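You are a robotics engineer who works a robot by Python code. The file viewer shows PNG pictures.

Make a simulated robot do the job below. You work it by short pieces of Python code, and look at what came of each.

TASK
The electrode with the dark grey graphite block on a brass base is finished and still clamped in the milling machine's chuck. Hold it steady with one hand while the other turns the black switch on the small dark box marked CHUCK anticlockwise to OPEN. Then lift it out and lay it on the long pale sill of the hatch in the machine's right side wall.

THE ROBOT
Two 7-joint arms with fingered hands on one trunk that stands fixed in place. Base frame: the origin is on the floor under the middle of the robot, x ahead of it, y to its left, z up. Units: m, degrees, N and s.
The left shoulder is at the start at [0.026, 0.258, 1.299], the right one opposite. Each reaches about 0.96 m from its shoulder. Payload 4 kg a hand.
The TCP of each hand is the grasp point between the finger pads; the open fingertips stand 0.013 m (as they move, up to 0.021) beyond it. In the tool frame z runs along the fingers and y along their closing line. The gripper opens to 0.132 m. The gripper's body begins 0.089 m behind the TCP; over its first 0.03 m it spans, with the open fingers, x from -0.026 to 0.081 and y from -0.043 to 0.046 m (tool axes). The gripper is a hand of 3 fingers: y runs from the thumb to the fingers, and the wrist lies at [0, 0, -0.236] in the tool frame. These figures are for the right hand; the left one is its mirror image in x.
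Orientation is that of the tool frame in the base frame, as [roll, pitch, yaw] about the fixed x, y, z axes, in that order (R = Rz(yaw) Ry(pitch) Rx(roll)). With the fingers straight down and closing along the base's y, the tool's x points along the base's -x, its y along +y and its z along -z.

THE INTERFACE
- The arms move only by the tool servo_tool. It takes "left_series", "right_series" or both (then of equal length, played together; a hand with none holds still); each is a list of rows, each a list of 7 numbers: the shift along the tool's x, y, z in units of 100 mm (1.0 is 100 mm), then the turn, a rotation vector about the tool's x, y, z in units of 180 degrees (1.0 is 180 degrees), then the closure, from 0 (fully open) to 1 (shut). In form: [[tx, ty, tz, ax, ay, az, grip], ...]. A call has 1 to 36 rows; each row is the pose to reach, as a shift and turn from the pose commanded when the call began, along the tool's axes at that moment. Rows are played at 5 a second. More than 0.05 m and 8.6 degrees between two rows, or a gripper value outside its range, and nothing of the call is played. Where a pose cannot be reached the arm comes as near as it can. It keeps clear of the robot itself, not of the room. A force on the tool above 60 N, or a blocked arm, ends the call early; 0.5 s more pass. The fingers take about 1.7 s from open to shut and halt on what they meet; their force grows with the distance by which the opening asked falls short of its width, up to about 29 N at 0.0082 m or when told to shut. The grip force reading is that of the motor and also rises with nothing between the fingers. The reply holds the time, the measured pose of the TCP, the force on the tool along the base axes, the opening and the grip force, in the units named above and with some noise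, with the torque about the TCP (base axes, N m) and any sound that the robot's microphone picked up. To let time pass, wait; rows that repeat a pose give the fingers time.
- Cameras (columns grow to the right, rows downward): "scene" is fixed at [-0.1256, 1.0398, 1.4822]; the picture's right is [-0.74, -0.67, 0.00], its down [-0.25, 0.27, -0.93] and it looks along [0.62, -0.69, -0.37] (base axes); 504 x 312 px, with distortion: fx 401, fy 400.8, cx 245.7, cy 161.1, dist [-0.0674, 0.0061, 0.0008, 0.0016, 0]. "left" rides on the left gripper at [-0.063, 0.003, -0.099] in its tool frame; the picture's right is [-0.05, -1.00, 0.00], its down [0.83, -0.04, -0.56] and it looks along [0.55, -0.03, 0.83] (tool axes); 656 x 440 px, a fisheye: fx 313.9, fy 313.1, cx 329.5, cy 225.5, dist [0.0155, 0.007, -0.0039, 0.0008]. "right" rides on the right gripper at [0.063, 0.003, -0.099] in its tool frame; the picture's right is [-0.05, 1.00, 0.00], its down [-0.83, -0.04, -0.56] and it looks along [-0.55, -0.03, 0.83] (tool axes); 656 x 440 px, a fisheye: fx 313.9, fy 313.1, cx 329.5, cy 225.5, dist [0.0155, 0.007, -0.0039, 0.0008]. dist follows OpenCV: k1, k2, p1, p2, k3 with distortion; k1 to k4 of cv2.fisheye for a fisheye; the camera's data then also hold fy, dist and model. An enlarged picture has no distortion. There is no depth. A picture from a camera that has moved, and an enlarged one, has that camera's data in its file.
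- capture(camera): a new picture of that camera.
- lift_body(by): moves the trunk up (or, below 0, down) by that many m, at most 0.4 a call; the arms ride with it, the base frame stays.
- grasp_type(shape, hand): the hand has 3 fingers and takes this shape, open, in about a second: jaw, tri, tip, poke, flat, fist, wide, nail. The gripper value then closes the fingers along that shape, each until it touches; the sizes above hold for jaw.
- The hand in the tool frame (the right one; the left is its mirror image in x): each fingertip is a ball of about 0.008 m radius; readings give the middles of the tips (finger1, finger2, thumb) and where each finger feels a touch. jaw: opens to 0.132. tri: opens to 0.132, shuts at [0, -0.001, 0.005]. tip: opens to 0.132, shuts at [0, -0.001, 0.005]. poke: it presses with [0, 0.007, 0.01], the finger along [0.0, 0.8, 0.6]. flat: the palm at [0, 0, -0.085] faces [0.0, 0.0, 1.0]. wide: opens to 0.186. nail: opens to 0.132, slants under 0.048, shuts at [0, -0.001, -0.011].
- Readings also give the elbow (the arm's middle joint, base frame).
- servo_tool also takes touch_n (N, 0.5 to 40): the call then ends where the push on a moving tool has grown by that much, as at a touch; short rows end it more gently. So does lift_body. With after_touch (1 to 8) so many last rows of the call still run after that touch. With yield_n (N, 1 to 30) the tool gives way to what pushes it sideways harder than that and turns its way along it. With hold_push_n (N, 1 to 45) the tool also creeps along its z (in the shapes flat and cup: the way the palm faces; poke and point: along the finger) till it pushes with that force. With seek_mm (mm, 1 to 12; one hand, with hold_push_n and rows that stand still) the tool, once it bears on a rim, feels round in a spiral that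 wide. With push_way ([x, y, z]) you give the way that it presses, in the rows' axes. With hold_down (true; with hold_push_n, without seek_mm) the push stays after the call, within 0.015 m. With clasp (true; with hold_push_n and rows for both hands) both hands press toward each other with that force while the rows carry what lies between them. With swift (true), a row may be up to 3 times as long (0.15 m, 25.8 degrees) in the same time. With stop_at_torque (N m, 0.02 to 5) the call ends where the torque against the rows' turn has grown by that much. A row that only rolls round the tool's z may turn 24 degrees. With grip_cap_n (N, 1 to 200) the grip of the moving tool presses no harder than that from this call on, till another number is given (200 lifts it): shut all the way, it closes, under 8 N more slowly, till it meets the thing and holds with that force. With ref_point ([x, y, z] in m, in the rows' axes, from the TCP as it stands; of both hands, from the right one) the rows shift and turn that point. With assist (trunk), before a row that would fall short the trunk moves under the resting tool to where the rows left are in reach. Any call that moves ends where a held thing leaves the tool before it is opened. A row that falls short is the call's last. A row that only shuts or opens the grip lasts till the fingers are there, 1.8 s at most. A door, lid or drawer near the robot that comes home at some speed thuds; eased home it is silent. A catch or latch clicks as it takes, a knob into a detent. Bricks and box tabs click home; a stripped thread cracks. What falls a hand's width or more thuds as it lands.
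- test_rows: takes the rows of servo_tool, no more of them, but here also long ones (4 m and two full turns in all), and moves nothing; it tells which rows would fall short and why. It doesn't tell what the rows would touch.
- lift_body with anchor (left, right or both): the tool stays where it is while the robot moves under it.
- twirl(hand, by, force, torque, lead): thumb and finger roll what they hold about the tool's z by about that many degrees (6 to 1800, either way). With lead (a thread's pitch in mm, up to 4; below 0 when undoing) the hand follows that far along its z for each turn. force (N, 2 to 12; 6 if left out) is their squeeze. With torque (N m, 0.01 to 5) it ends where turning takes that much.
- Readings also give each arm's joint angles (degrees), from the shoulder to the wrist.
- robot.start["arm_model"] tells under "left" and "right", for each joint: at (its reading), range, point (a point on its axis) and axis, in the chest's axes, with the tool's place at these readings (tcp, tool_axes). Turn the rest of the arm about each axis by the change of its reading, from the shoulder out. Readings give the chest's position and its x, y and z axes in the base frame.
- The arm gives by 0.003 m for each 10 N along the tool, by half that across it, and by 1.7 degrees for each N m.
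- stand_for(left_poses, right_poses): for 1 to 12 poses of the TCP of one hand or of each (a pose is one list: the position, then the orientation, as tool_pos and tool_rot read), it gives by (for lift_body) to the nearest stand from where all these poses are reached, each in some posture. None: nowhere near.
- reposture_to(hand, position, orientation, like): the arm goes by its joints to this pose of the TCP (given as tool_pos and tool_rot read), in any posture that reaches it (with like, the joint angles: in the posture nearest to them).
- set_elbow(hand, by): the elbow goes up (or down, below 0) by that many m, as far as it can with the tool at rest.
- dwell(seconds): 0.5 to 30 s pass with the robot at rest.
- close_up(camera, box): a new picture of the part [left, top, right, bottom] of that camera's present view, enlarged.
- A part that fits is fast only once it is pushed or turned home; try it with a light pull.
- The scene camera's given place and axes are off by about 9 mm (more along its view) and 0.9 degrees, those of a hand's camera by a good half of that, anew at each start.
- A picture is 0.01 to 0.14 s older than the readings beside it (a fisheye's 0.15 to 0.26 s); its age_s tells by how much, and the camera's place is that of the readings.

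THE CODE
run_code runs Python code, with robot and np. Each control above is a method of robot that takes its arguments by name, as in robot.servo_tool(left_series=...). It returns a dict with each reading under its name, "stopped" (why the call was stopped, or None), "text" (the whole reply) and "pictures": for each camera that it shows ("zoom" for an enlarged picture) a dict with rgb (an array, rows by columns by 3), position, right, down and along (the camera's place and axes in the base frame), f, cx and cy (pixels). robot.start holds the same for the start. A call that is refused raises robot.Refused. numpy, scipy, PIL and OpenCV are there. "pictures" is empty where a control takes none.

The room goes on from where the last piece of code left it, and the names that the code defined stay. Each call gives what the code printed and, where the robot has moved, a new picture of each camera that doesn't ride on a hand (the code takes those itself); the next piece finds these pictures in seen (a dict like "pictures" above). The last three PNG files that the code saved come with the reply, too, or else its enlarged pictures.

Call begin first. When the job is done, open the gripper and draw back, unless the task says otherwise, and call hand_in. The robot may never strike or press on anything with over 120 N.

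Request:
begin()

```text
The code runs in /workdir/runs/start0.
time: 0.0
left_tool_pos: [0.4801, 0.4816, 1.2563]
left_tool_rot: [-179.9, 0.0, 179.9]
left_wrist_force: [-0.5, 0.1, -0.5]
left_torque: [0.0, 0.0, -0.01]
left_finger_gap: 0.132
left_gripper_force: 0.1
left_shape: jaw
left_fingertips: [[-0.0116, 0.0739, 0.0053], [0.0117, 0.0734, 0.0051], [-0.0001, -0.0746, 0.0039]]
left_joint angles: [-10.7, 125.5, 11.0, 84.8, -55.3, 88.3, -87.9]
left_elbow: [0.1027, 0.531, 1.489]
right_tool_pos: [0.4902, 0.016, 1.2502]
right_tool_rot: [-179.8, -0.2, -179.9]
right_wrist_force: [0.0, -0.2, 0.7]
right_torque: [-0.02, -0.02, 0.01]
right_finger_gap: 0.132
right_gripper_force: 0.0
right_shape: jaw
right_fingertips: [[0.012, 0.0734, 0.0053], [-0.0118, 0.0739, 0.0053], [0.0002, -0.0749, 0.0041]]
right_joint angles: [110.3, 16.3, -86.4, 76.1, -75.5, 102.0, 151.8]
right_elbow: [0.3431, -0.3251, 1.4044]
trunk travel left (down, up): [-0.326, 0.135]
chest position: [-0.0081, 0.0019, 1.3009]
chest axes: [[0.9987, -0.0001, -0.0518], [0.0, 1.0, -0.0018], [0.0518, 0.0018, 0.9987]]
at 0 s; pictures: scene
```

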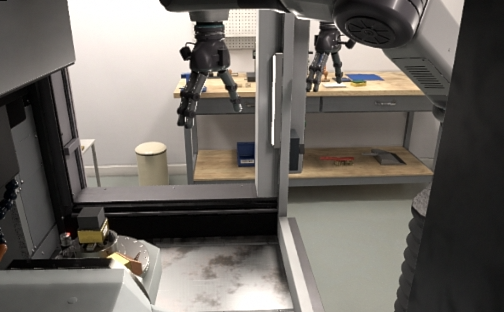

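```python
from PIL import Image
import json
def save(p,name,scale=1):
    im=Image.fromarray(np.asarray(p['rgb']).astype(np.uint8))
    if scale!=1: im=im.resize((int(im.width*scale),int(im.height*scale)),Image.LANCZOS)
    im.save(name)
print(robot.start.keys())
print(robot.start['arm_model'])
L=robot.capture(camera='left'); R=robot.capture(camera='right')
print(L['text']); 
for k,v in L['pictures']['left'].items():
    if k!='rgb': print(k,v)
save(L['pictures']['left'],'l.png',1.5); save(R['pictures']['right'],'r.png',1.5)
Z=robot.close_up(camera='scene',box=[0,170,200,312])
save(Z['pictures']['zoom'],'z.png')
```

```text
dict_keys(['stopped', 'text', 'time', 'left_tool_pos', 'left_tool_rot', 'left_wrist_force', 'left_torque', 'left_finger_gap', 'left_gripper_force', 'left_shape', 'left_fingertips', 'left_joint angles', 'left_elbow', 'right_tool_pos', 'right_tool_rot', 'right_wrist_force', 'right_torque', 'right_finger_gap', 'right_gripper_force', 'right_shape', 'right_fingertips', 'right_joint angles', 'right_elbow', 'trunk travel left (down, up)', 'chest position', 'chest axes', 'pictures', 'arm_model'])
{'left': {'at': [-10.66, 125.51, 10.95, 84.79, -55.31, 88.35, -87.91], 'range': [[-66.0, 170.0], [-23.0, 147.0], [-147.0, 147.0], [2.0, 144.0], [-164.0, 164.0], [-115.0, 115.0], [-172.0, 172.0]], 'point': [[0.0358, 0.1823, 0.0011], [0.0358, 0.2559, 0.0012], [0.0465, 0.3387, 0.0595], [0.1029, 0.5285, 0.1948], [0.2225, 0.5501, 0.2159], [0.4731, 0.4759, 0.2221], [0.4761, 0.476, 0.1672]], 'axis': [[0.0001, -1.0, -0.0018], [0.9833, 0.0004, -0.1818], [-0.1055, -0.813, -0.5726], [0.0415, 0.5717, -0.8194], [-0.999, 0.036, -0.0255], [0.0359, 0.9993, 0.0045], [-0.0544, -0.0026, 0.9985]], 'slides': [False, False, False, False, False, False, False], 'tcp': [0.4859, 0.4765, -0.0139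], 'tool_axes': [[-0.9985, -0.0003, -0.0544], [-0.0005, 1.0, 0.0025], [0.0544, 0.0026, -0.9985]]}, 'right': {'at': [110.32, 16.34, -86.38, 76.08, -75.52, 102.04, 151.83], 'range': [[-66.0, 170.0], [-23.0, 147.0], [-147.0, 147.0], [2.0, 144.0], [-164.0, 164.0], [-115.0, 115.0], [-172.0, 172.0]], 'point': [[0.0358, -0.1869, 0.0004], [0.0358, -0.2605, 0.0003], [0.1274, -0.2892, 0.0345], [0.3487, -0.326, 0.1193], [0.428, -0.2392, 0.1564], [0.4846, 0.0097, 0.2129], [0.4875, 0.0098, 0.158]], 'axis': [[0.0001, -1.0, -0.0018], [0.3503, 0.0017, -0.9366], [0.8988, -0.2818, 0.3357], [-0.3662, -0.0622, 0.9284], [0.4499, 0.8615, 0.2352], [-0.8802, 0.4723, -0.0462], [0.0537, 0.0025, -0.9986]], 'slides': [False, False, False, False, False, False, False], 'tcp': [0.4973, 0.0103, -0.0231], 'tool_axes': [[-0.9986, 0.0002, -0.0537], [0.0, 1.0, 0.0025], [0.0537, 0.0025, -0.9986]]}}
taken
position [0.5436 0.4855 1.3538]
right [ 5.230e-02 -9.986e-01 -4.000e-04]
down [-0.8301 -0.0437  0.556 ]
along [-0.5552 -0.0286 -0.8312]
f 313.9
cx 329.5
cy 225.5
fy 313.1
dist [ 0.0155  0.007  -0.0039  0.0008]
model fisheye
age_s 0.197
at 0 s; pictures: l.png, r.png, z.png
```

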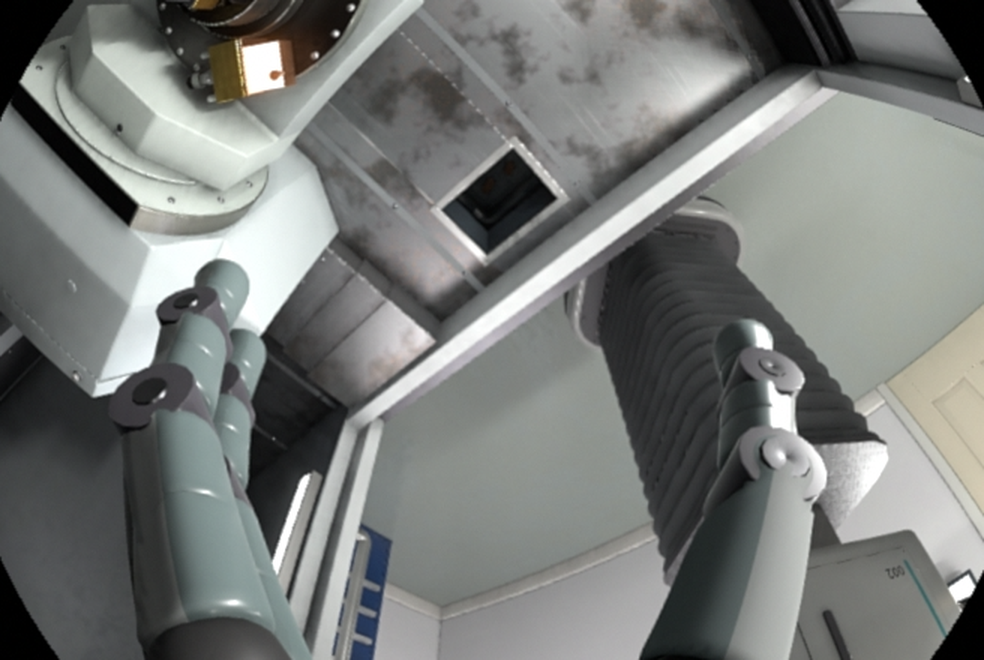

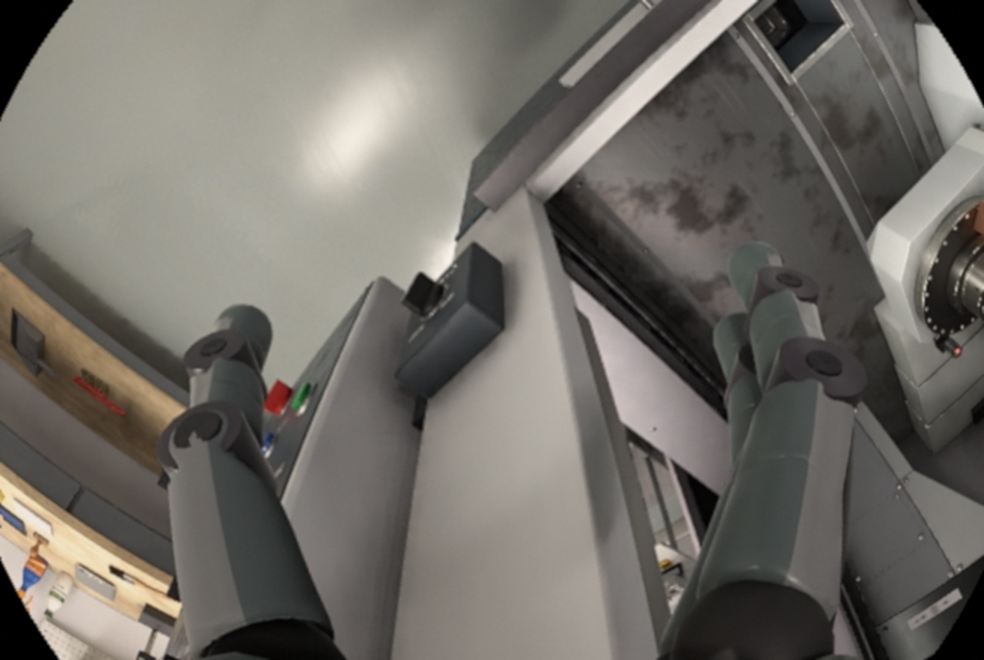

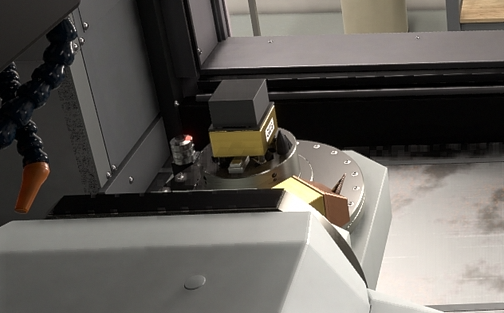

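```python
import cv2
from scipy.spatial.transform import Rotation as Rot
np.set_printoptions(precision=4,suppress=True)
def ray(p,u,v):
    f=p['f']; fy=p.get('fy',f); K=np.array([[f,0,p['cx']],[0,fy,p['cy']],[0,0,1.]])
    pt=np.array([[[u,v]]],float)
    d=p.get('dist',None)
    if d is None or len(d)==0: x,y=(u-p['cx'])/f,(v-p['cy'])/fy; c=np.array([x,y,1.])
    elif p.get('model')=='fisheye':
        xd,yd=(u-p['cx'])/f,(v-p['cy'])/fy; td=np.hypot(xd,yd); t=td
        for i in range(20):
            t=td/(1+d[0]*t**2+d[1]*t**4+d[2]*t**6+d[3]*t**8)
        c=np.array([np.sin(t)*xd/max(td,1e-9),np.sin(t)*yd/max(td,1e-9),np.cos(t)])
    else:
        x,y=cv2.undistortPoints(pt,K,np.array(d,float))[0,0]; c=np.array([x,y,1.])
    w=c[0]*np.array(p['right'])+c[1]*np.array(p['down'])+c[2]*np.array(p['along'])
    return np.array(p['position'],float),w/np.linalg.norm(w)
def proj(p,X):
    X=np.atleast_2d(np.array(X,float))-np.array(p['position'])
    c=np.stack([X@np.array(p['right']),X@np.array(p['down']),X@np.array(p['along'])],-1)
    f=p['f']; fy=p.get('fy',f); d=p.get('dist',None)
    if d is None or len(d)==0: x,y=c[:,0]/c[:,2],c[:,1]/c[:,2]
    elif p.get('model')=='fisheye':
        r=np.hypot(c[:,0],c[:,1]); t=np.arctan2(r,c[:,2]); td=t*(1+d[0]*t**2+d[1]*t**4+d[2]*t**6+d[3]*t**8)
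        x,y=td*c[:,0]/np.maximum(r,1e-9),td*c[:,1]/np.maximum(r,1e-9)
    else:
        x,y=c[:,0]/c[:,2],c[:,1]/c[:,2]; r2=x*x+y*y; k=1+d[0]*r2+d[1]*r2**2+d[4]*r2**3
        x,y=x*k+2*d[2]*x*y+d[3]*(r2+2*x*x), y*k+d[2]*(r2+2*y*y)+2*d[3]*x*y
    return np.stack([f*x+p['cx'],fy*y+p['cy']],-1)
def tri(*rs):
    A=np.zeros((3,3));b=np.zeros(3)
    for o,d in rs:
        M=np.eye(3)-np.outer(d,d);A+=M;b+=M@o
    X=np.linalg.solve(A,b)
    return X,[round(float(np.linalg.norm(np.cross(X-o,d))),4) for o,d in rs]
def onz(r,z):
    o,d=r; return o+d*(z-o[2])/d[2]
def info(p): return {k:v for k,v in p.items() if k!='rgb'}
S0=robot.start['pictures']['scene']; L0=L['pictures']['left']; R0=R['pictures']['right']; Z0=Z['pictures']['zoom']
print(info(S0)); print(info(Z0)); print(info(R0))
save(S0,'s.png',2.5)
Z1=robot.close_up(camera='scene',box=[50,120,330,293])['pictures']['zoom']; save(Z1,'z1.png',2)
Z2=robot.close_up(camera='right',box=[230,130,380,280])['pictures']['zoom']; save(Z2,'z2.png',1.5)
print(info(Z2),Z2['rgb'].shape)
```

```text
{'position': array([-0.1256,  1.0398,  1.4822]), 'right': array([-0.7408, -0.6718,  0.    ]), 'down': array([-0.2477,  0.2731, -0.9295]), 'along': array([ 0.6244, -0.6886, -0.3687]), 'f': 401.0, 'cx': 245.7, 'cy': 161.1, 'fy': 400.8, 'dist': array([-0.0674,  0.0061,  0.0008,  0.0016,  0.    ]), 'model': 'radial', 'age_s': 0.067}
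{'position': array([-0.1256,  1.0398,  1.4822]), 'right': array([-0.7408, -0.6718,  0.    ]), 'down': array([-0.2477,  0.2731, -0.9295]), 'along': array([ 0.6244, -0.6886, -0.3687]), 'f': 848.6, 'cx': 570.6, 'cy': -18.9, 'age_s': 0.067}
{'position': array([0.4285, 0.0173, 1.347 ]), 'right': array([0.0495, 0.9987, 0.0007]), 'down': array([ 0.8317, -0.0417,  0.5536]), 'along': array([ 0.5529, -0.0268, -0.8328]), 'f': 313.9, 'cx': 329.5, 'cy': 225.5, 'fy': 313.1, 'dist': array([ 0.0155,  0.007 , -0.0039,  0.0008]), 'model': 'fisheye', 'age_s': 0.211}
{'position': array([0.4285, 0.0173, 1.347 ]), 'right': array([0.0495, 0.9987, 0.0007]), 'down': array([ 0.8317, -0.0417,  0.5536]), 'along': array([ 0.5529, -0.0268, -0.8328]), 'f': 1293.7, 'cx': 438.3, 'cy': 420.6, 'age_s': 0.211} (656, 656, 3)
at 0 s; pictures: s.png, z1.png, z2.png
```

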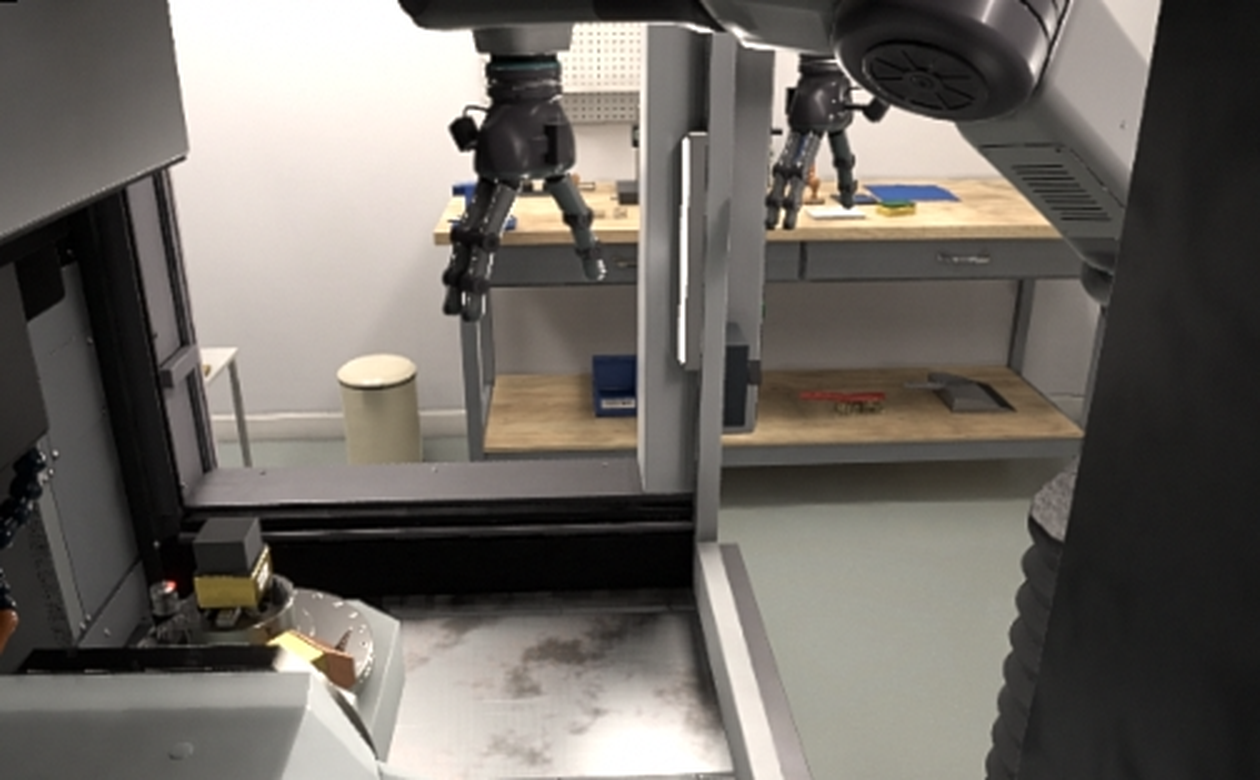

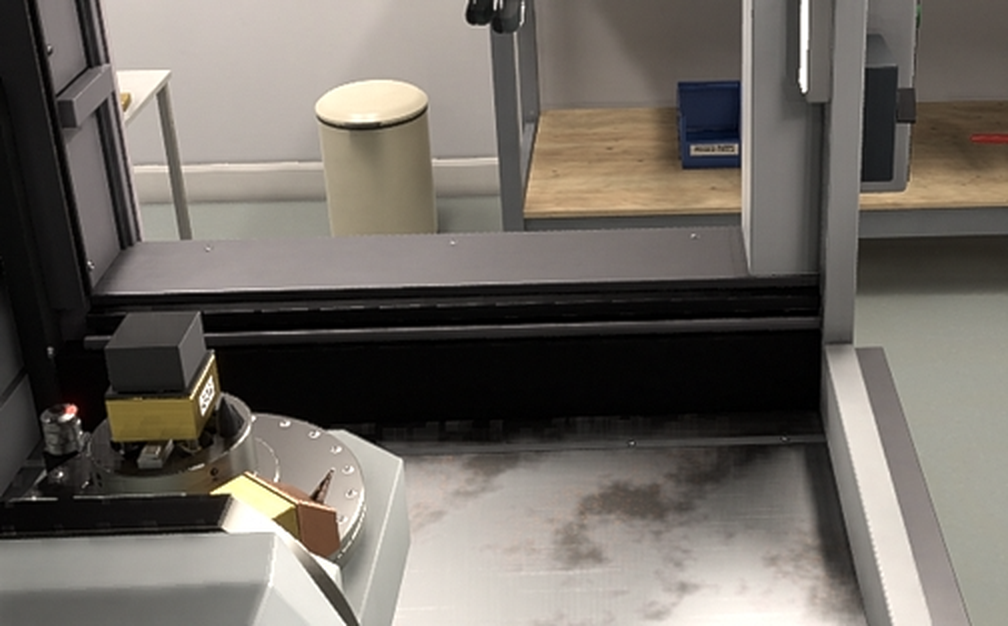

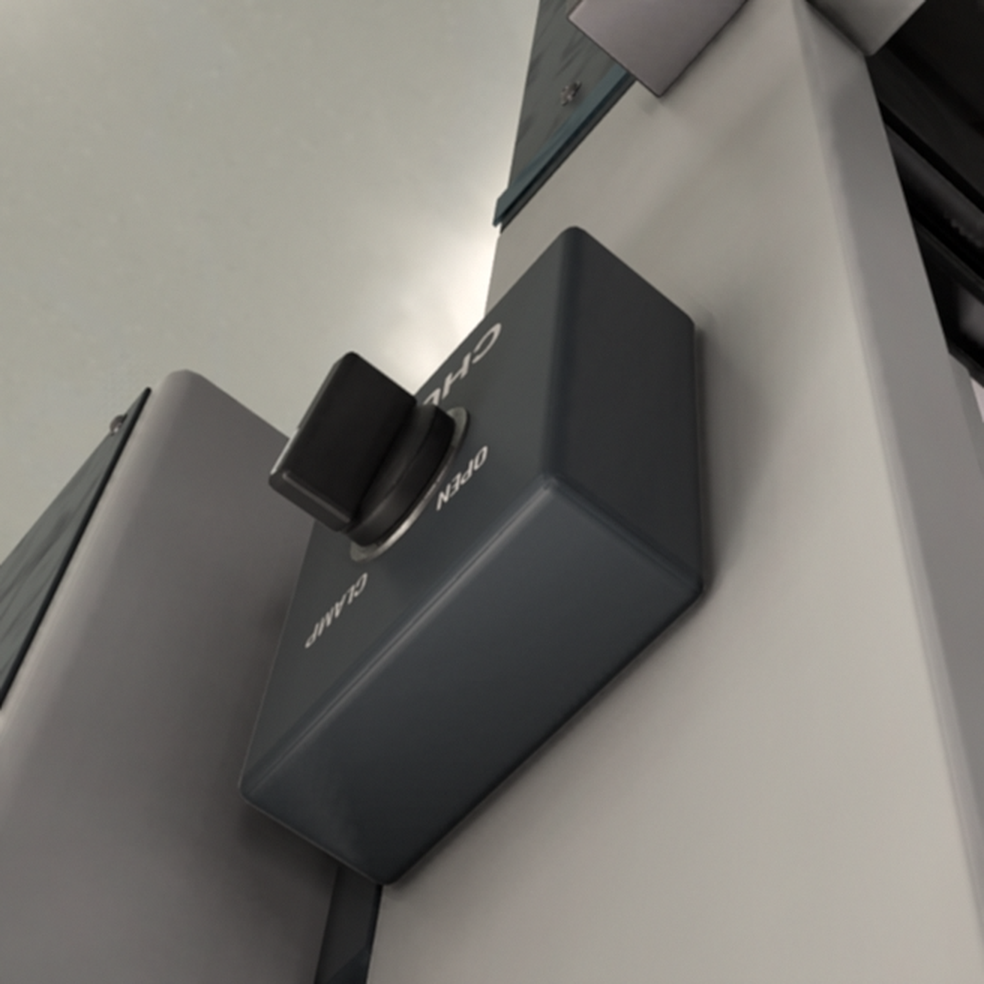

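```python
def rS(u,v,s=2.5,p=None): return ray(S0 if p is None else p,(u+.5)/s-.5,(v+.5)/s-.5)
def rr(p,u,v,s=1): return ray(p,(u+.5)/s-.5,(v+.5)/s-.5)
print('knob',tri(rr(Z1,908,105,2),rr(Z2,335,445,1.5)))
print('box top front left',tri(rr(Z1,896,66,2),rr(Z2,550,482,1.5)))
print('box bot front left',tri(rr(Z1,896,182,2),rr(Z2,572,230,1.5)))
print('thresh corner inner',tri(rS(697,545),rr(L0,815,68,1.5),rr(R0,545,203,1.5)))
print('thresh corner outer',tri(rS(719,544),rr(L0,822,85,1.5),rr(R0,527,188,1.5)))
print('copper',tri(rS(338,665),rr(L0,275,65,1.5)))
print('probe',tri(rS(168,585),rr(R0,957,351,1.5)))
for z in (0.85,0.9,0.95,1.0,1.05):
    print(z,'electrode top',onz(rS(228,530),z),'sill',onz(rS(190,505),z),onz(rS(645,492),z),onz(rS(215,470),z),onz(rS(637,459),z))
```

```text
knob (array([ 0.6038, -0.0542,  1.0123]), [0.0003, 0.0003])
box top front left (array([ 0.586 , -0.0074,  1.0667]), [0.0018, 0.0018])
box bot front left (array([ 0.5849, -0.0096,  0.9507]), [0.0021, 0.0021])
thresh corner inner (array([0.6037, 0.072 , 0.7902]), [0.0046, 0.0056, 0.0018])
thresh corner outer (array([0.584 , 0.0508, 0.7885]), [0.007, 0.0082, 0.0019])
copper (array([0.5427, 0.6699, 0.9503]), [0.004, 0.004])
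probe (array([0.7563, 0.7156, 0.9537]), [0.0073, 0.0073])
0.85 electrode top [1.0191 0.5326 0.85  ] sill [1.1247 0.5337 0.85  ] [0.6882 0.0798 0.85  ] [1.2051 0.455  0.85  ] [0.7688 0.0043 0.85  ]
0.9 electrode top [0.9286 0.5727 0.9   ] sill [1.0258 0.5738 0.9   ] [0.6239 0.1557 0.9   ] [1.0998 0.5013 0.9   ] [0.698  0.0862 0.9   ]
0.95 electrode top [0.8381 0.6129 0.95  ] sill [0.927  0.6138 0.95  ] [0.5595 0.2316 0.95  ] [0.9946 0.5475 0.95  ] [0.6273 0.1681 0.95  ]
1.0 electrode top [0.7475 0.653  1.    ] sill [0.8281 0.6538 1.    ] [0.4951 0.3076 1.    ] [0.8894 0.5938 1.    ] [0.5566 0.25   1.    ]
1.05 electrode top [0.657  0.6931 1.05  ] sill [0.7292 0.6938 1.05  ] [0.4308 0.3835 1.05  ] [0.7841 0.64   1.05  ] [0.4858 0.3319 1.05  ]
at 0 s; pictures: none, as the robot has not moved
```

```python
TH=np.radians(46); U=np.array([np.cos(TH),np.sin(TH),0]); W=np.array([np.sin(TH),-np.cos(TH),0]); ZZ=np.array([0,0,1.])
def M(X): X=np.array(X); return np.array([X@U,X@W,X[2]])
def B(a,b,z): return a*U+b*W+z*ZZ
for px in [(348,422),(362,428),(383,422),(346,410),(822,85),(815,68)]:
    print(px,M(onz(rr(L0,*px,1.5),0.79)))
state={}
def upd(r):
    for k,v in r.items():
        if k not in('pictures','text'): state[k]=v
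    return r
upd(robot.start)
def pose(h): return np.array(state[h+'_tool_pos'],float),Rot.from_euler('xyz',state[h+'_tool_rot'],degrees=True).as_matrix()
grip={'left':0.,'right':0.}
def mkrows(h,P,Rm,g=None,step=0.03,astep=6.,n=None,start=None):
    p0,R0_=pose(h) if start is None else start
    P=p0 if P is None else np.array(P,float); Rm=R0_ if Rm is None else Rm
    dp=R0_.T@(P-p0); rv=Rot.from_matrix(R0_.T@Rm).as_rotvec()
    if n is None: n=max(1,int(np.ceil(max(np.linalg.norm(dp)/step,np.degrees(np.linalg.norm(rv))/astep))))
    g=grip[h] if g is None else g
    return [[*map(float,dp*10*i/n),*map(float,rv/np.pi*i/n),float(g)] for i in range(1,n+1)]
def show(r,hs=('left','right')):
    print('t',r.get('time'),'stopped',r.get('stopped'))
    for h in hs:
        if h+'_tool_pos' in r:
            print(h,'pos',r[h+'_tool_pos'],'M',M(r[h+'_tool_pos']),'rot',r[h+'_tool_rot'],'F',r[h+'_wrist_force'],'T',r[h+'_torque'],'gap',r[h+'_finger_gap'],'gf',r[h+'_gripper_force'],'\n   q',r[h+'_joint angles'],'elbowM',M(r[h+'_elbow']))
    ex={k:v for k,v in r.items() if k not in robot.start}
    if ex: print(ex)
def go(h,P=None,Rm=None,g=None,step=0.03,astep=6.,quiet=False,hold=0,**kw):
    rows=mkrows(h,P,Rm,g,step,astep); rows+= [rows[-1]]*hold
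    r=upd(robot.servo_tool(**{h+'_series':rows},**kw))
    if g is not None: grip[h]=g
    if not quiet: show(r,(h,))
    return r
def test(h,P=None,Rm=None,n=None):
    r=robot.test_rows(**{h+'_series':mkrows(h,P,Rm,None,0.04,8.,n)}); print(r['text']); return r
def Rt(yaw,tilt,roll=0):
    # fingers point down at tilt 0, toward azimuth yaw at tilt 90; roll about the tool z
    return (Rot.from_euler('z',yaw,degrees=True)*Rot.from_euler('y',-tilt,degrees=True)*Rot.from_euler('y',180,degrees=True)*Rot.from_euler('z',roll,degrees=True)).as_matrix()
print(Rt(0,0),Rt(46,60))
test('left',None,Rt(30,50))
test('left',[0.69,0.68,1.03],Rt(35,50))
```

```text
(348, 422) [ 0.4963 -0.5053  0.79  ]
(362, 428) [ 0.4709 -0.4977  0.79  ]
(383, 422) [ 0.4553 -0.4574  0.79  ]
(346, 410) [ 0.5153 -0.4845  0.79  ]
(822, 85) [0.4517 0.3795 0.79  ]
(815, 68) [0.477  0.3818 0.79  ]
[[-1.  0.  0.]
 [ 0.  1.  0.]
 [-0.  0. -1.]] [[-0.3473 -0.7193  0.6016]
 [-0.3597  0.6947  0.623 ]
 [-0.866   0.     -0.5   ]]
every row is in reach
left fingertips at the last pose, as now bent (base frame): [[0.45, 0.549, 1.265], [0.437, 0.542, 1.246], [0.518, 0.416, 1.256]]
every row is in reach
left fingertips at the last pose, as now bent (base frame): [[0.654, 0.746, 1.039], [0.642, 0.737, 1.021], [0.733, 0.619, 1.03]]
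at 0 s; pictures: scene
```

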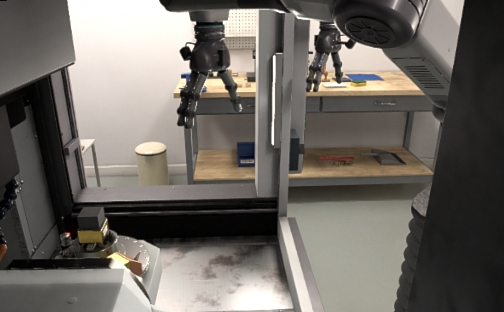

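```python
go('left',None,Rt(20,25))
r=go('left',None,Rt(40,50),hold=2)
L1=robot.capture(camera='left')['pictures']['left']; save(L1,'l.png',1.5)
```

```text
t 2.3 stopped None
left pos [0.4775, 0.4794, 1.2597] M [0.6766 0.0105 1.2597] rot [179.9, 25.1, -160.0] F [0.6, -0.2, 0.4] T [-0.02, 0.0, -0.03] gap 0.132 gf 0.0 
   q [14.7, 118.6, -2.6, 105.7, -74.5, 70.9, -55.3] elbowM [ 0.4165 -0.3698  1.4639]
{"left joints allow a turn about the tool's z of": [110.0, -240.0]}
t 4.2 stopped None
left pos [0.4785, 0.481, 1.2582] M [0.6784 0.0101 1.2582] rot [-179.8, 49.9, -139.7] F [-0.8, -0.8, -0.3] T [0.02, 0.02, 0.0] gap 0.132 gf 0.1 
   q [14.6, 129.9, -2.8, 122.8, -101.5, 62.4, -8.2] elbowM [ 0.3812 -0.3517  1.5186]
{'left_mean force': [0.16, 0.24, -0.25], 'right_mean force': [-0.17, -0.14, -0.11], "left joints allow a turn about the tool's z of": [160.0, -210.0]}
at 4 s; pictures: scene, l.png
```

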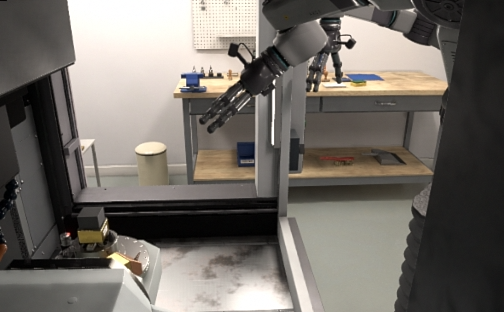

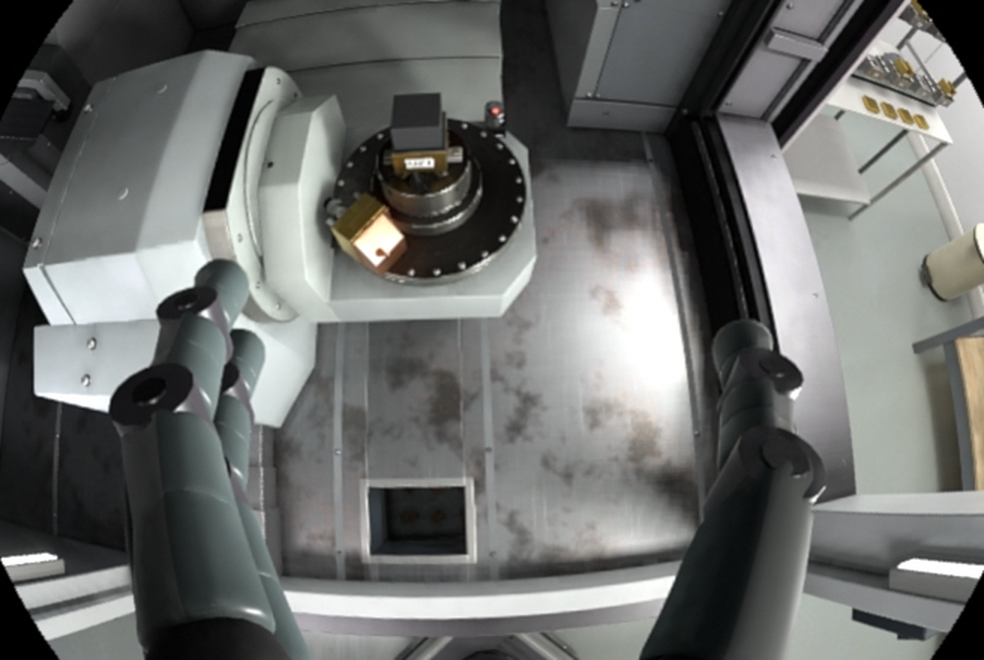

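```python
Z3=robot.close_up(camera='left',box=[205,50,355,200])['pictures']['zoom']; save(Z3,'z1.png',1.5)
Z4=robot.close_up(camera='scene',box=[55,200,155,285])['pictures']['zoom']; save(Z4,'z2.png',2)
Z5=robot.close_up(camera='left',box=[410,40,640,380])['pictures']['zoom']; save(Z5,'z3.png',1.5)
print(Z3['rgb'].shape,Z4['rgb'].shape,Z5['rgb'].shape)
```

```text
(656, 656, 3) (313, 504, 3) (656, 656, 3)
at 4 s; pictures: z1.png, z2.png, z3.png
```

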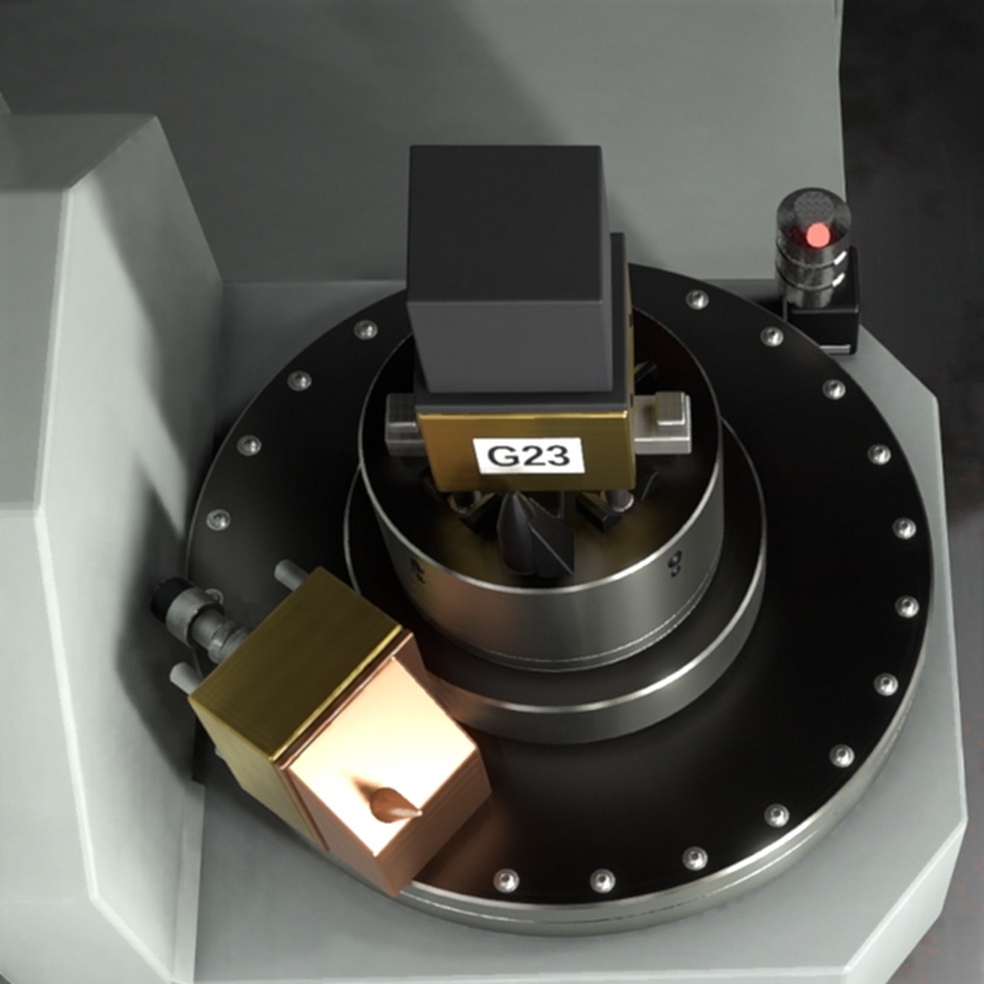

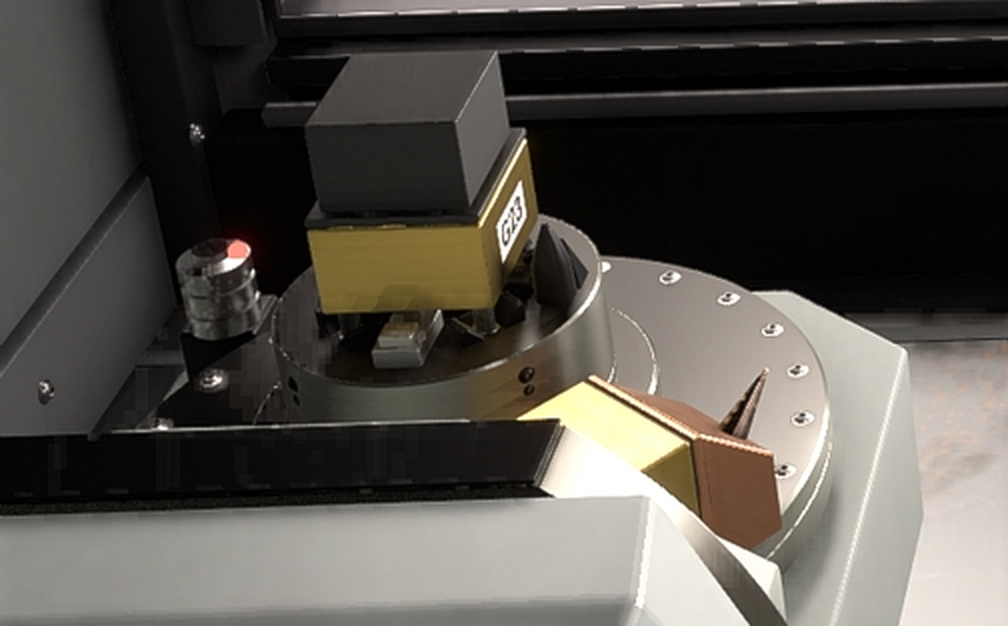

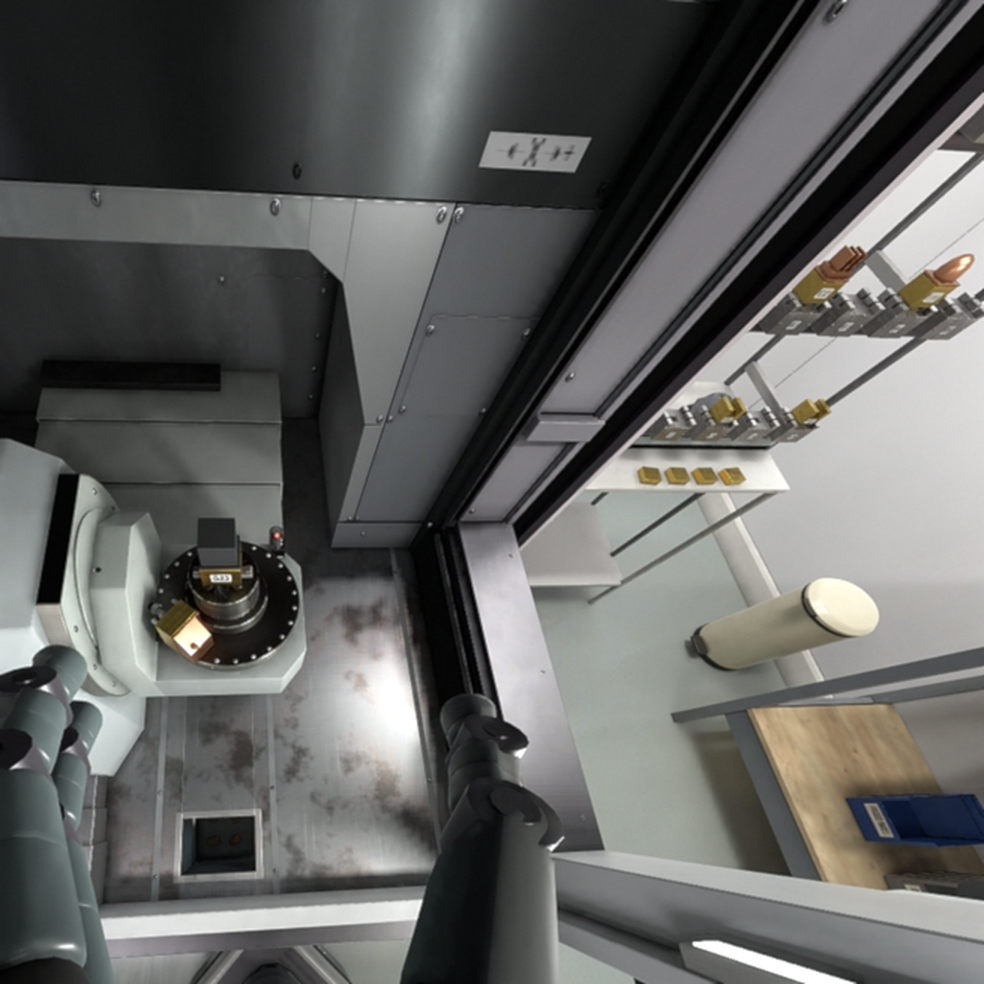

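```python
def T(name,*rs):
    X,e=tri(*rs); print(name,X,'M',M(X),e); return X
E={}
E['FL']=T('top FL',rr(Z3,407,302,1.5),rr(Z4,456,122,2))
E['FR']=T('top FR',rr(Z3,602,301,1.5),rr(Z4,498,51,2))
E['BL']=T('top BL',rr(Z3,411,146,1.5),rr(Z4,305,126,2))
E['BR']=T('top BR',rr(Z3,601,146,1.5),rr(Z4,352,54,2))
T('gr bot FL',rr(Z3,427,391,1.5),rr(Z4,468,206,2))
T('brass top FL',rr(Z3,416,413,1.5),rr(Z4,478,225,2))
T('brass top FR',rr(Z3,629,410,1.5),rr(Z4,527,138,2))
T('brass bot FL',rr(Z3,437,492,1.5),rr(Z4,492,309,2))
T('cone tip',rr(Z3,513,492,1.5),rr(Z4,546,226,2))
T('copper tip',rr(Z3,421,813,1.5),rr(Z4,766,369,2))
T('probe led',rr(Z3,819,235,1.5),rr(Z4,238,248,2))
Zs=robot.close_up(camera='scene',box=[50,120,330,293])['pictures']['zoom']
T('sill screw far',rr(Z5,511,555,1.5),rr(Zs,208,248,2))
T('sill screw mid',rr(Z5,542,672,1.5),rr(Zs,453,242,2))
T('sill screw near',rr(Z5,581,819,1.5),rr(Zs,694,236,2))
T('sill far inner',rr(Z5,459,524,1.5),rr(Zs,95,294,2))
T('sill far outer',rr(Z5,512,523,1.5),rr(Zs,135,241,2))
```

```text
top FL [0.6033 0.7025 1.0602] M [ 0.9244 -0.054   1.0602] [0.0026, 0.0026]
top FR [0.6328 0.6721 1.0609] M [ 0.9231 -0.0117  1.0609] [0.0029, 0.0029]
top BL [0.6342 0.7333 1.0595] M [ 0.9681 -0.0531  1.0595] [0.0031, 0.0031]
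top BR [0.6643 0.703  1.0601] M [ 0.9672 -0.0105  1.0601] [0.0036, 0.0036]
gr bot FL [0.603  0.7029 1.0321] M [ 0.9245 -0.0546  1.0321] [0.0026, 0.0026]
brass top FL [0.5985 0.7031 1.0277] M [ 0.9216 -0.0579  1.0277] [0.0023, 0.0023]
brass top FR [0.6333 0.6672 1.0286] M [ 0.9199 -0.0079  1.0286] [0.0022, 0.0022]
brass bot FL [0.5983 0.703  0.9985] M [ 0.9213 -0.0579  0.9985] [0.0022, 0.0022]
cone tip [0.6045 0.6794 1.0143] M [ 0.9086 -0.0372  1.0143] [0.002, 0.002]
copper tip [0.5371 0.6506 0.9795] M [ 0.8411 -0.0656  0.9795] [0.0011, 0.0011]
probe led [0.7565 0.7133 0.957 ] M [1.0386 0.0487 0.957 ] [0.0033, 0.0033]
sill screw far [1.1161 0.4197 0.857 ] M [1.0772 0.5113 0.857 ] [0.0052, 0.0052]
sill screw mid [0.9251 0.2577 0.8698] M [0.828  0.4864 0.8698] [0.0041, 0.0041]
sill screw near [0.7439 0.1024 0.8813] M [0.5905 0.464  0.8813] [0.0002, 0.0002]
sill far inner [1.1193 0.5371 0.8481] M [1.1638 0.432  0.8481] [0.0061, 0.0061]
sill far outer [1.1922 0.4587 0.8534] M [1.1581 0.539  0.8534] [0.0059, 0.0059]
at 4 s; pictures: 017_zoom.png
```

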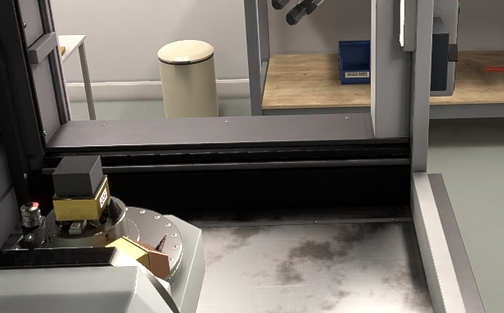

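```python
def eul(Rm): return list(map(float,Rot.from_matrix(Rm).as_euler('xyz',degrees=True)))
def P6(P,Rm): return [*map(float,P),*eul(Rm)]
for roll in (0,180,135,-135,45,-45):
    print('roll',roll); test('right',B(0.25,0.45,1.05),Rt(46,90,roll))
print('left grasp')
for t in (45,55,65):
    test('left',B(0.945,-0.033,1.016),Rt(46,t)); test('left',B(0.945,-0.033,1.10),Rt(46,t))
for a in (0.72,0.8):
  for yaw in (0,20,46):
    for t in (35,45):
        r=robot.stand_for(left_poses=[P6(B(a,0.45,0.895),Rt(yaw,t,180)),P6(B(a,0.45,0.96),Rt(yaw,t,180))]); print(a,yaw,t,r['text'])
```

```text
roll 0
every row is in reach
right fingertips at the last pose, as now bent (base frame): [[0.447, -0.08, 1.038], [0.447, -0.08, 1.062], [0.553, -0.185, 1.05]]
roll 180
every row is in reach
right fingertips at the last pose, as now bent (base frame): [[0.553, -0.183, 1.062], [0.553, -0.183, 1.038], [0.445, -0.08, 1.05]]
roll 135
every row is in reach
right fingertips at the last pose, as now bent (base frame): [[0.531, -0.162, 1.111], [0.543, -0.174, 1.094], [0.461, -0.095, 0.997]]
roll -135
every row is in reach
right fingertips at the last pose, as now bent (base frame): [[0.544, -0.174, 1.006], [0.531, -0.162, 0.989], [0.461, -0.096, 1.103]]
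roll 45
every row is in reach
right fingertips at the last pose, as now bent (base frame): [[0.456, -0.089, 1.094], [0.468, -0.101, 1.111], [0.537, -0.169, 0.997]]
roll -45
every row is in reach
right fingertips at the last pose, as now bent (base frame): [[0.469, -0.101, 0.989], [0.456, -0.089, 1.006], [0.537, -0.169, 1.103]]
left grasp
every row is in reach
left fingertips at the last pose, as now bent (base frame): [[0.587, 0.762, 1.022], [0.575, 0.75, 1.005], [0.688, 0.652, 1.014]]
every row is in reach
left fingertips at the last pose, as now bent (base frame): [[0.587, 0.762, 1.106], [0.575, 0.749, 1.089], [0.688, 0.651, 1.098]]
every row is in reach
left fingertips at the last pose, as now bent (base frame): [[0.586, 0.761, 1.024], [0.577, 0.751, 1.005], [0.688, 0.652, 1.015]]
every row is in reach
left fingertips at the last pose, as now bent (base frame): [[0.586, 0.761, 1.108], [0.577, 0.751, 1.089], [0.688, 0.652, 1.099]]
every row is in reach
left fingertips at the last pose, as now bent (base frame): [[0.585, 0.76, 1.026], [0.578, 0.753, 1.004], [0.688, 0.652, 1.015]]
every row is in reach
left fingertips at the last pose, as now bent (base frame): [[0.585, 0.76, 1.11], [0.578, 0.753, 1.088], [0.688, 0.652, 1.099]]
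0.72 0 35 by: -0.3
0.72 0 45 by: -0.2
0.72 20 35 by: -0.3
0.72 20 45 by: -0.2
0.72 46 35 by: -0.3
0.72 46 45 by: -0.3
0.8 0 35 by: -0.3
0.8 0 45 by: -0.3
0.8 20 35 by: -0.3
0.8 20 45 by: -0.3
0.8 46 35 by: -0.3
0.8 46 45 by: -0.3
at 4 s; pictures: scene
```

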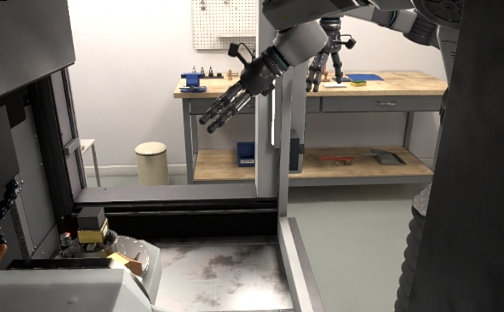

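```python
go('right',B(0.27,0.37,1.23),None)
go('right',B(0.24,0.43,1.15),Rt(20,45,0))
```

```text
t 5.9 stopped None
right pos [0.4518, -0.0664, 1.2297] M [0.2661 0.3711 1.2297] rot [-179.8, -0.2, -179.9] F [0.0, -0.5, 0.7] T [-0.02, 0.0, -0.01] gap 0.132 gf 0.0 
   q [108.6, 31.4, -85.6, 93.3, -75.6, 101.6, 153.9] elbowM [-0.0722  0.5129  1.3851]
{"right joints allow a turn about the tool's z of": [20.0, -320.0]}
t 8.2 stopped None
right pos [0.4757, -0.1264, 1.1504] M [0.2395 0.43   1.1504] rot [179.4, 45.2, -160.4] F [-0.1, 0.6, -0.2] T [0.0, -0.03, 0.03] gap 0.132 gf 0.3 
   q [102.3, 62.3, -89.8, 132.2, -117.6, 65.4, 147.5] elbowM [-0.2425  0.5287  1.3317]
{"right joints allow a turn about the tool's z of": [30.0, -340.0]}
at 8 s; pictures: scene
```

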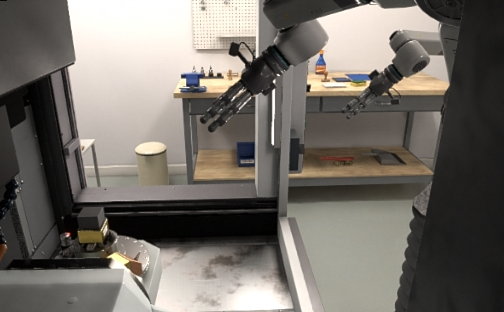

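```python
go('right',B(0.24,0.45,1.10),Rt(35,70,-80))
go('right',B(0.25,0.46,1.04),Rt(46,90,-180),hold=2)
R1=robot.capture(camera='right')['pictures']['right']; save(R1,'r.png',1.5)
def zoomat(cam,p,X,half,name=None,s=1.5):
    u,v=proj(p,X)[0]; H,Wd=p['rgb'].shape[:2]
    box=[int(max(0,u-half)),int(max(0,v-half)),int(min(Wd,u+half)),int(min(H,v+half))]
    z=robot.close_up(camera=cam,box=box)['pictures']['zoom']
    if name: save(z,name,s)
    return z
ZR1=zoomat('right',R1,B(0.39,0.472,1.012),90,'z1.png')
```

```text
t 12.4 stopped None
right pos [0.4911, -0.1389, 1.1009] M [0.2412 0.4498 1.1009] rot [-110.6, 9.1, -58.8] F [0.3, -0.5, -0.5] T [0.0, 0.0, -0.02] gap 0.132 gf 0.0 
   q [99.6, 76.0, -108.5, 137.8, -161.9, 28.8, 81.0] elbowM [-0.3238  0.5019  1.3057]
{"right joints allow a turn about the tool's z of": [200.0, -250.0]}
t 16.9 stopped None
right pos [0.5031, -0.141, 1.0396] M [0.2481 0.4598 1.0396] rot [28.6, -89.5, -162.5] F [-0.3, 0.4, -0.5] T [0.01, -0.03, 0.0] gap 0.132 gf 0.0 
   q [10.5, 64.8, -32.6, 118.2, -165.0, -10.2, -49.2] elbowM [-0.3517  0.4436  1.1452]
{'left_mean force': [-0.05, 0.01, -0.06], 'right_mean force': [0.23, 0.14, 0.0], "right joints allow a turn about the tool's z of": [260.0, -120.0]}
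at 17 s; pictures: scene, r.png, z1.png
```

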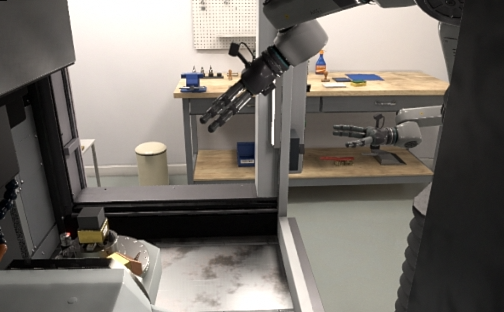

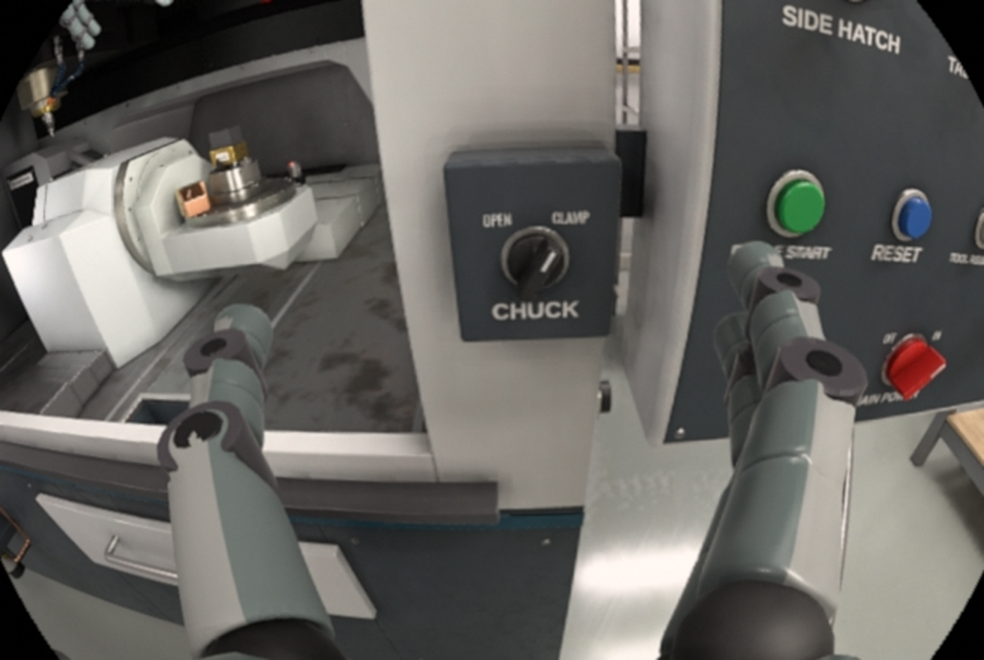

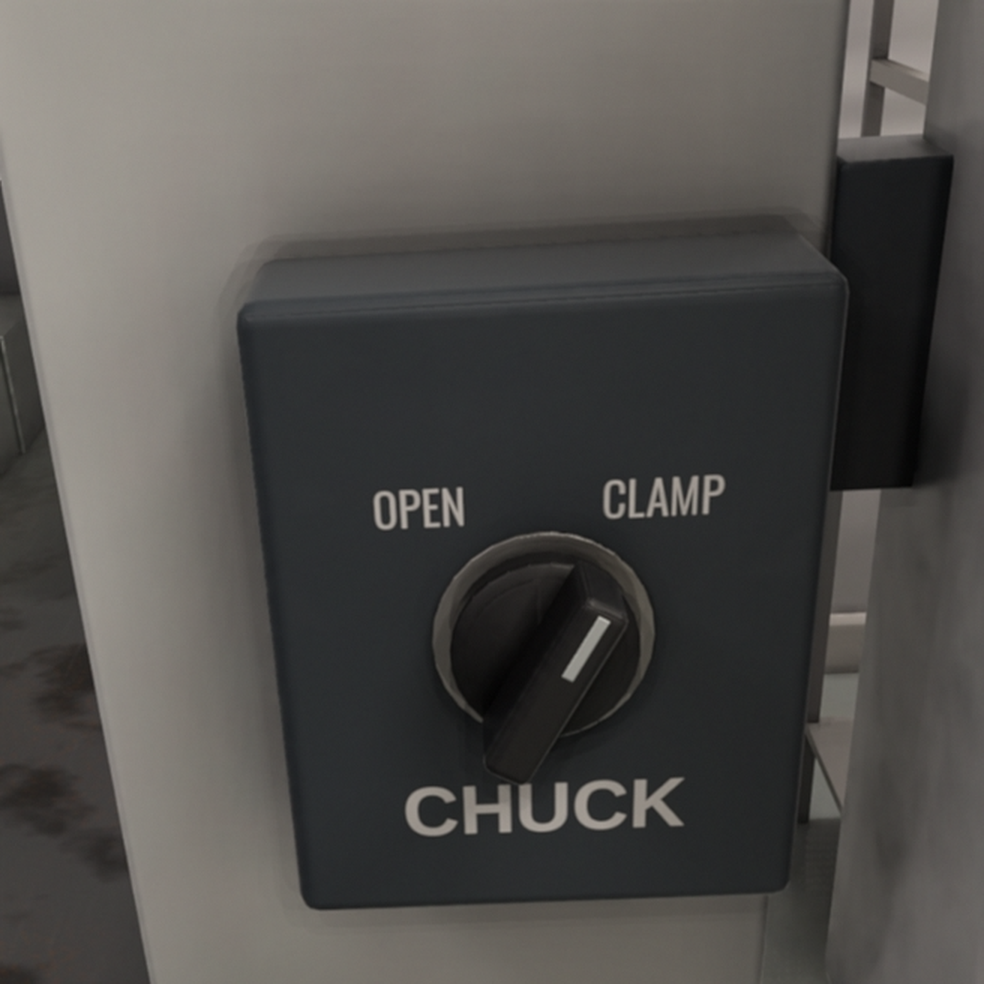

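```python
KN=B(0.385,0.472,1.012)
RV=[ZR1]
go('right',B(0.27,0.472,1.012),Rt(46,90,-180),g=0.7,hold=3)
views=[]
for i,roll in enumerate((-240,-150,-90)):
    go('right',B(0.28,0.472,1.012),Rt(46,90,roll),hold=3)
    robot.dwell(seconds=0.5)
    p=robot.capture(camera='right')['pictures']['right']
    RV.append(zoomat('right',p,KN,85,'z%d.png'%i))
```

```text
t 18.3 stopped None
right pos [0.529, -0.1318, 1.0119] M [0.2727 0.4721 1.0119] rot [141.6, -89.9, 84.7] F [0.8, -0.1, -1.1] T [0.04, 0.03, 0.0] gap 0.0593 gf 0.0 
   q [20.2, 61.5, -43.1, 111.0, -161.4, -12.1, -53.5] elbowM [-0.323   0.4522  1.1325]
{'left_mean force': [0.06, -0.1, -0.13], 'right_mean force': [-0.07, 0.06, 0.07], "right joints allow a turn about the tool's z of": [260.0, -120.0]}
t 21.3 stopped None
right pos [0.5341, -0.1264, 1.0103] M [0.2801 0.472  1.0103] rot [90.1, -30.4, 136.0] F [0.8, 0.3, 0.1] T [0.0, -0.02, -0.02] gap 0.0398 gf 0.1 
   q [27.3, 62.2, -52.3, 107.8, -147.3, -14.9, -125.6] elbowM [-0.3105  0.4635  1.1456]
{'left_mean force': [-0.1, 0.0, -0.04], 'right_mean force': [0.29, 0.42, -0.08], "right joints allow a turn about the tool's z of": [320.0, -60.0]}
t 25.5 stopped None
right pos [0.5329, -0.1276, 1.0128] M [0.2784 0.472  1.0128] rot [-90.3, -60.0, -43.9] F [0.0, -0.8, -0.3] T [0.01, 0.0, -0.02] gap 0.0398 gf 0.1 
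   q [42.6, 64.7, -72.4, 105.3, -127.1, -21.6, -51.8] elbowM [-0.2988  0.4887  1.1725]
{'left_mean force': [-0.16, -0.29, -0.21], 'right_mean force': [0.09, 0.21, -0.42], "right joints allow a turn about the tool's z of": [230.0, -150.0]}
t 28.9 stopped None
right pos [0.536, -0.1256, 1.0108] M [0.282  0.4728 1.0108] rot [-89.7, 0.0, -44.1] F [0.3, -0.5, 0.2] T [-0.01, -0.01, 0.01] gap 0.0398 gf 0.0 
   q [50.9, 64.7, -83.0, 104.1, -120.1, -25.5, 3.4] elbowM [-0.2858  0.4964  1.1881]
{'left_mean force': [0.16, 0.04, -0.02], 'right_mean force': [0.13, 0.13, -0.26], "right joints allow a turn about the tool's z of": [170.0, -210.0]}
at 29 s; pictures: scene, z0.png, z1.png, z2.png
```

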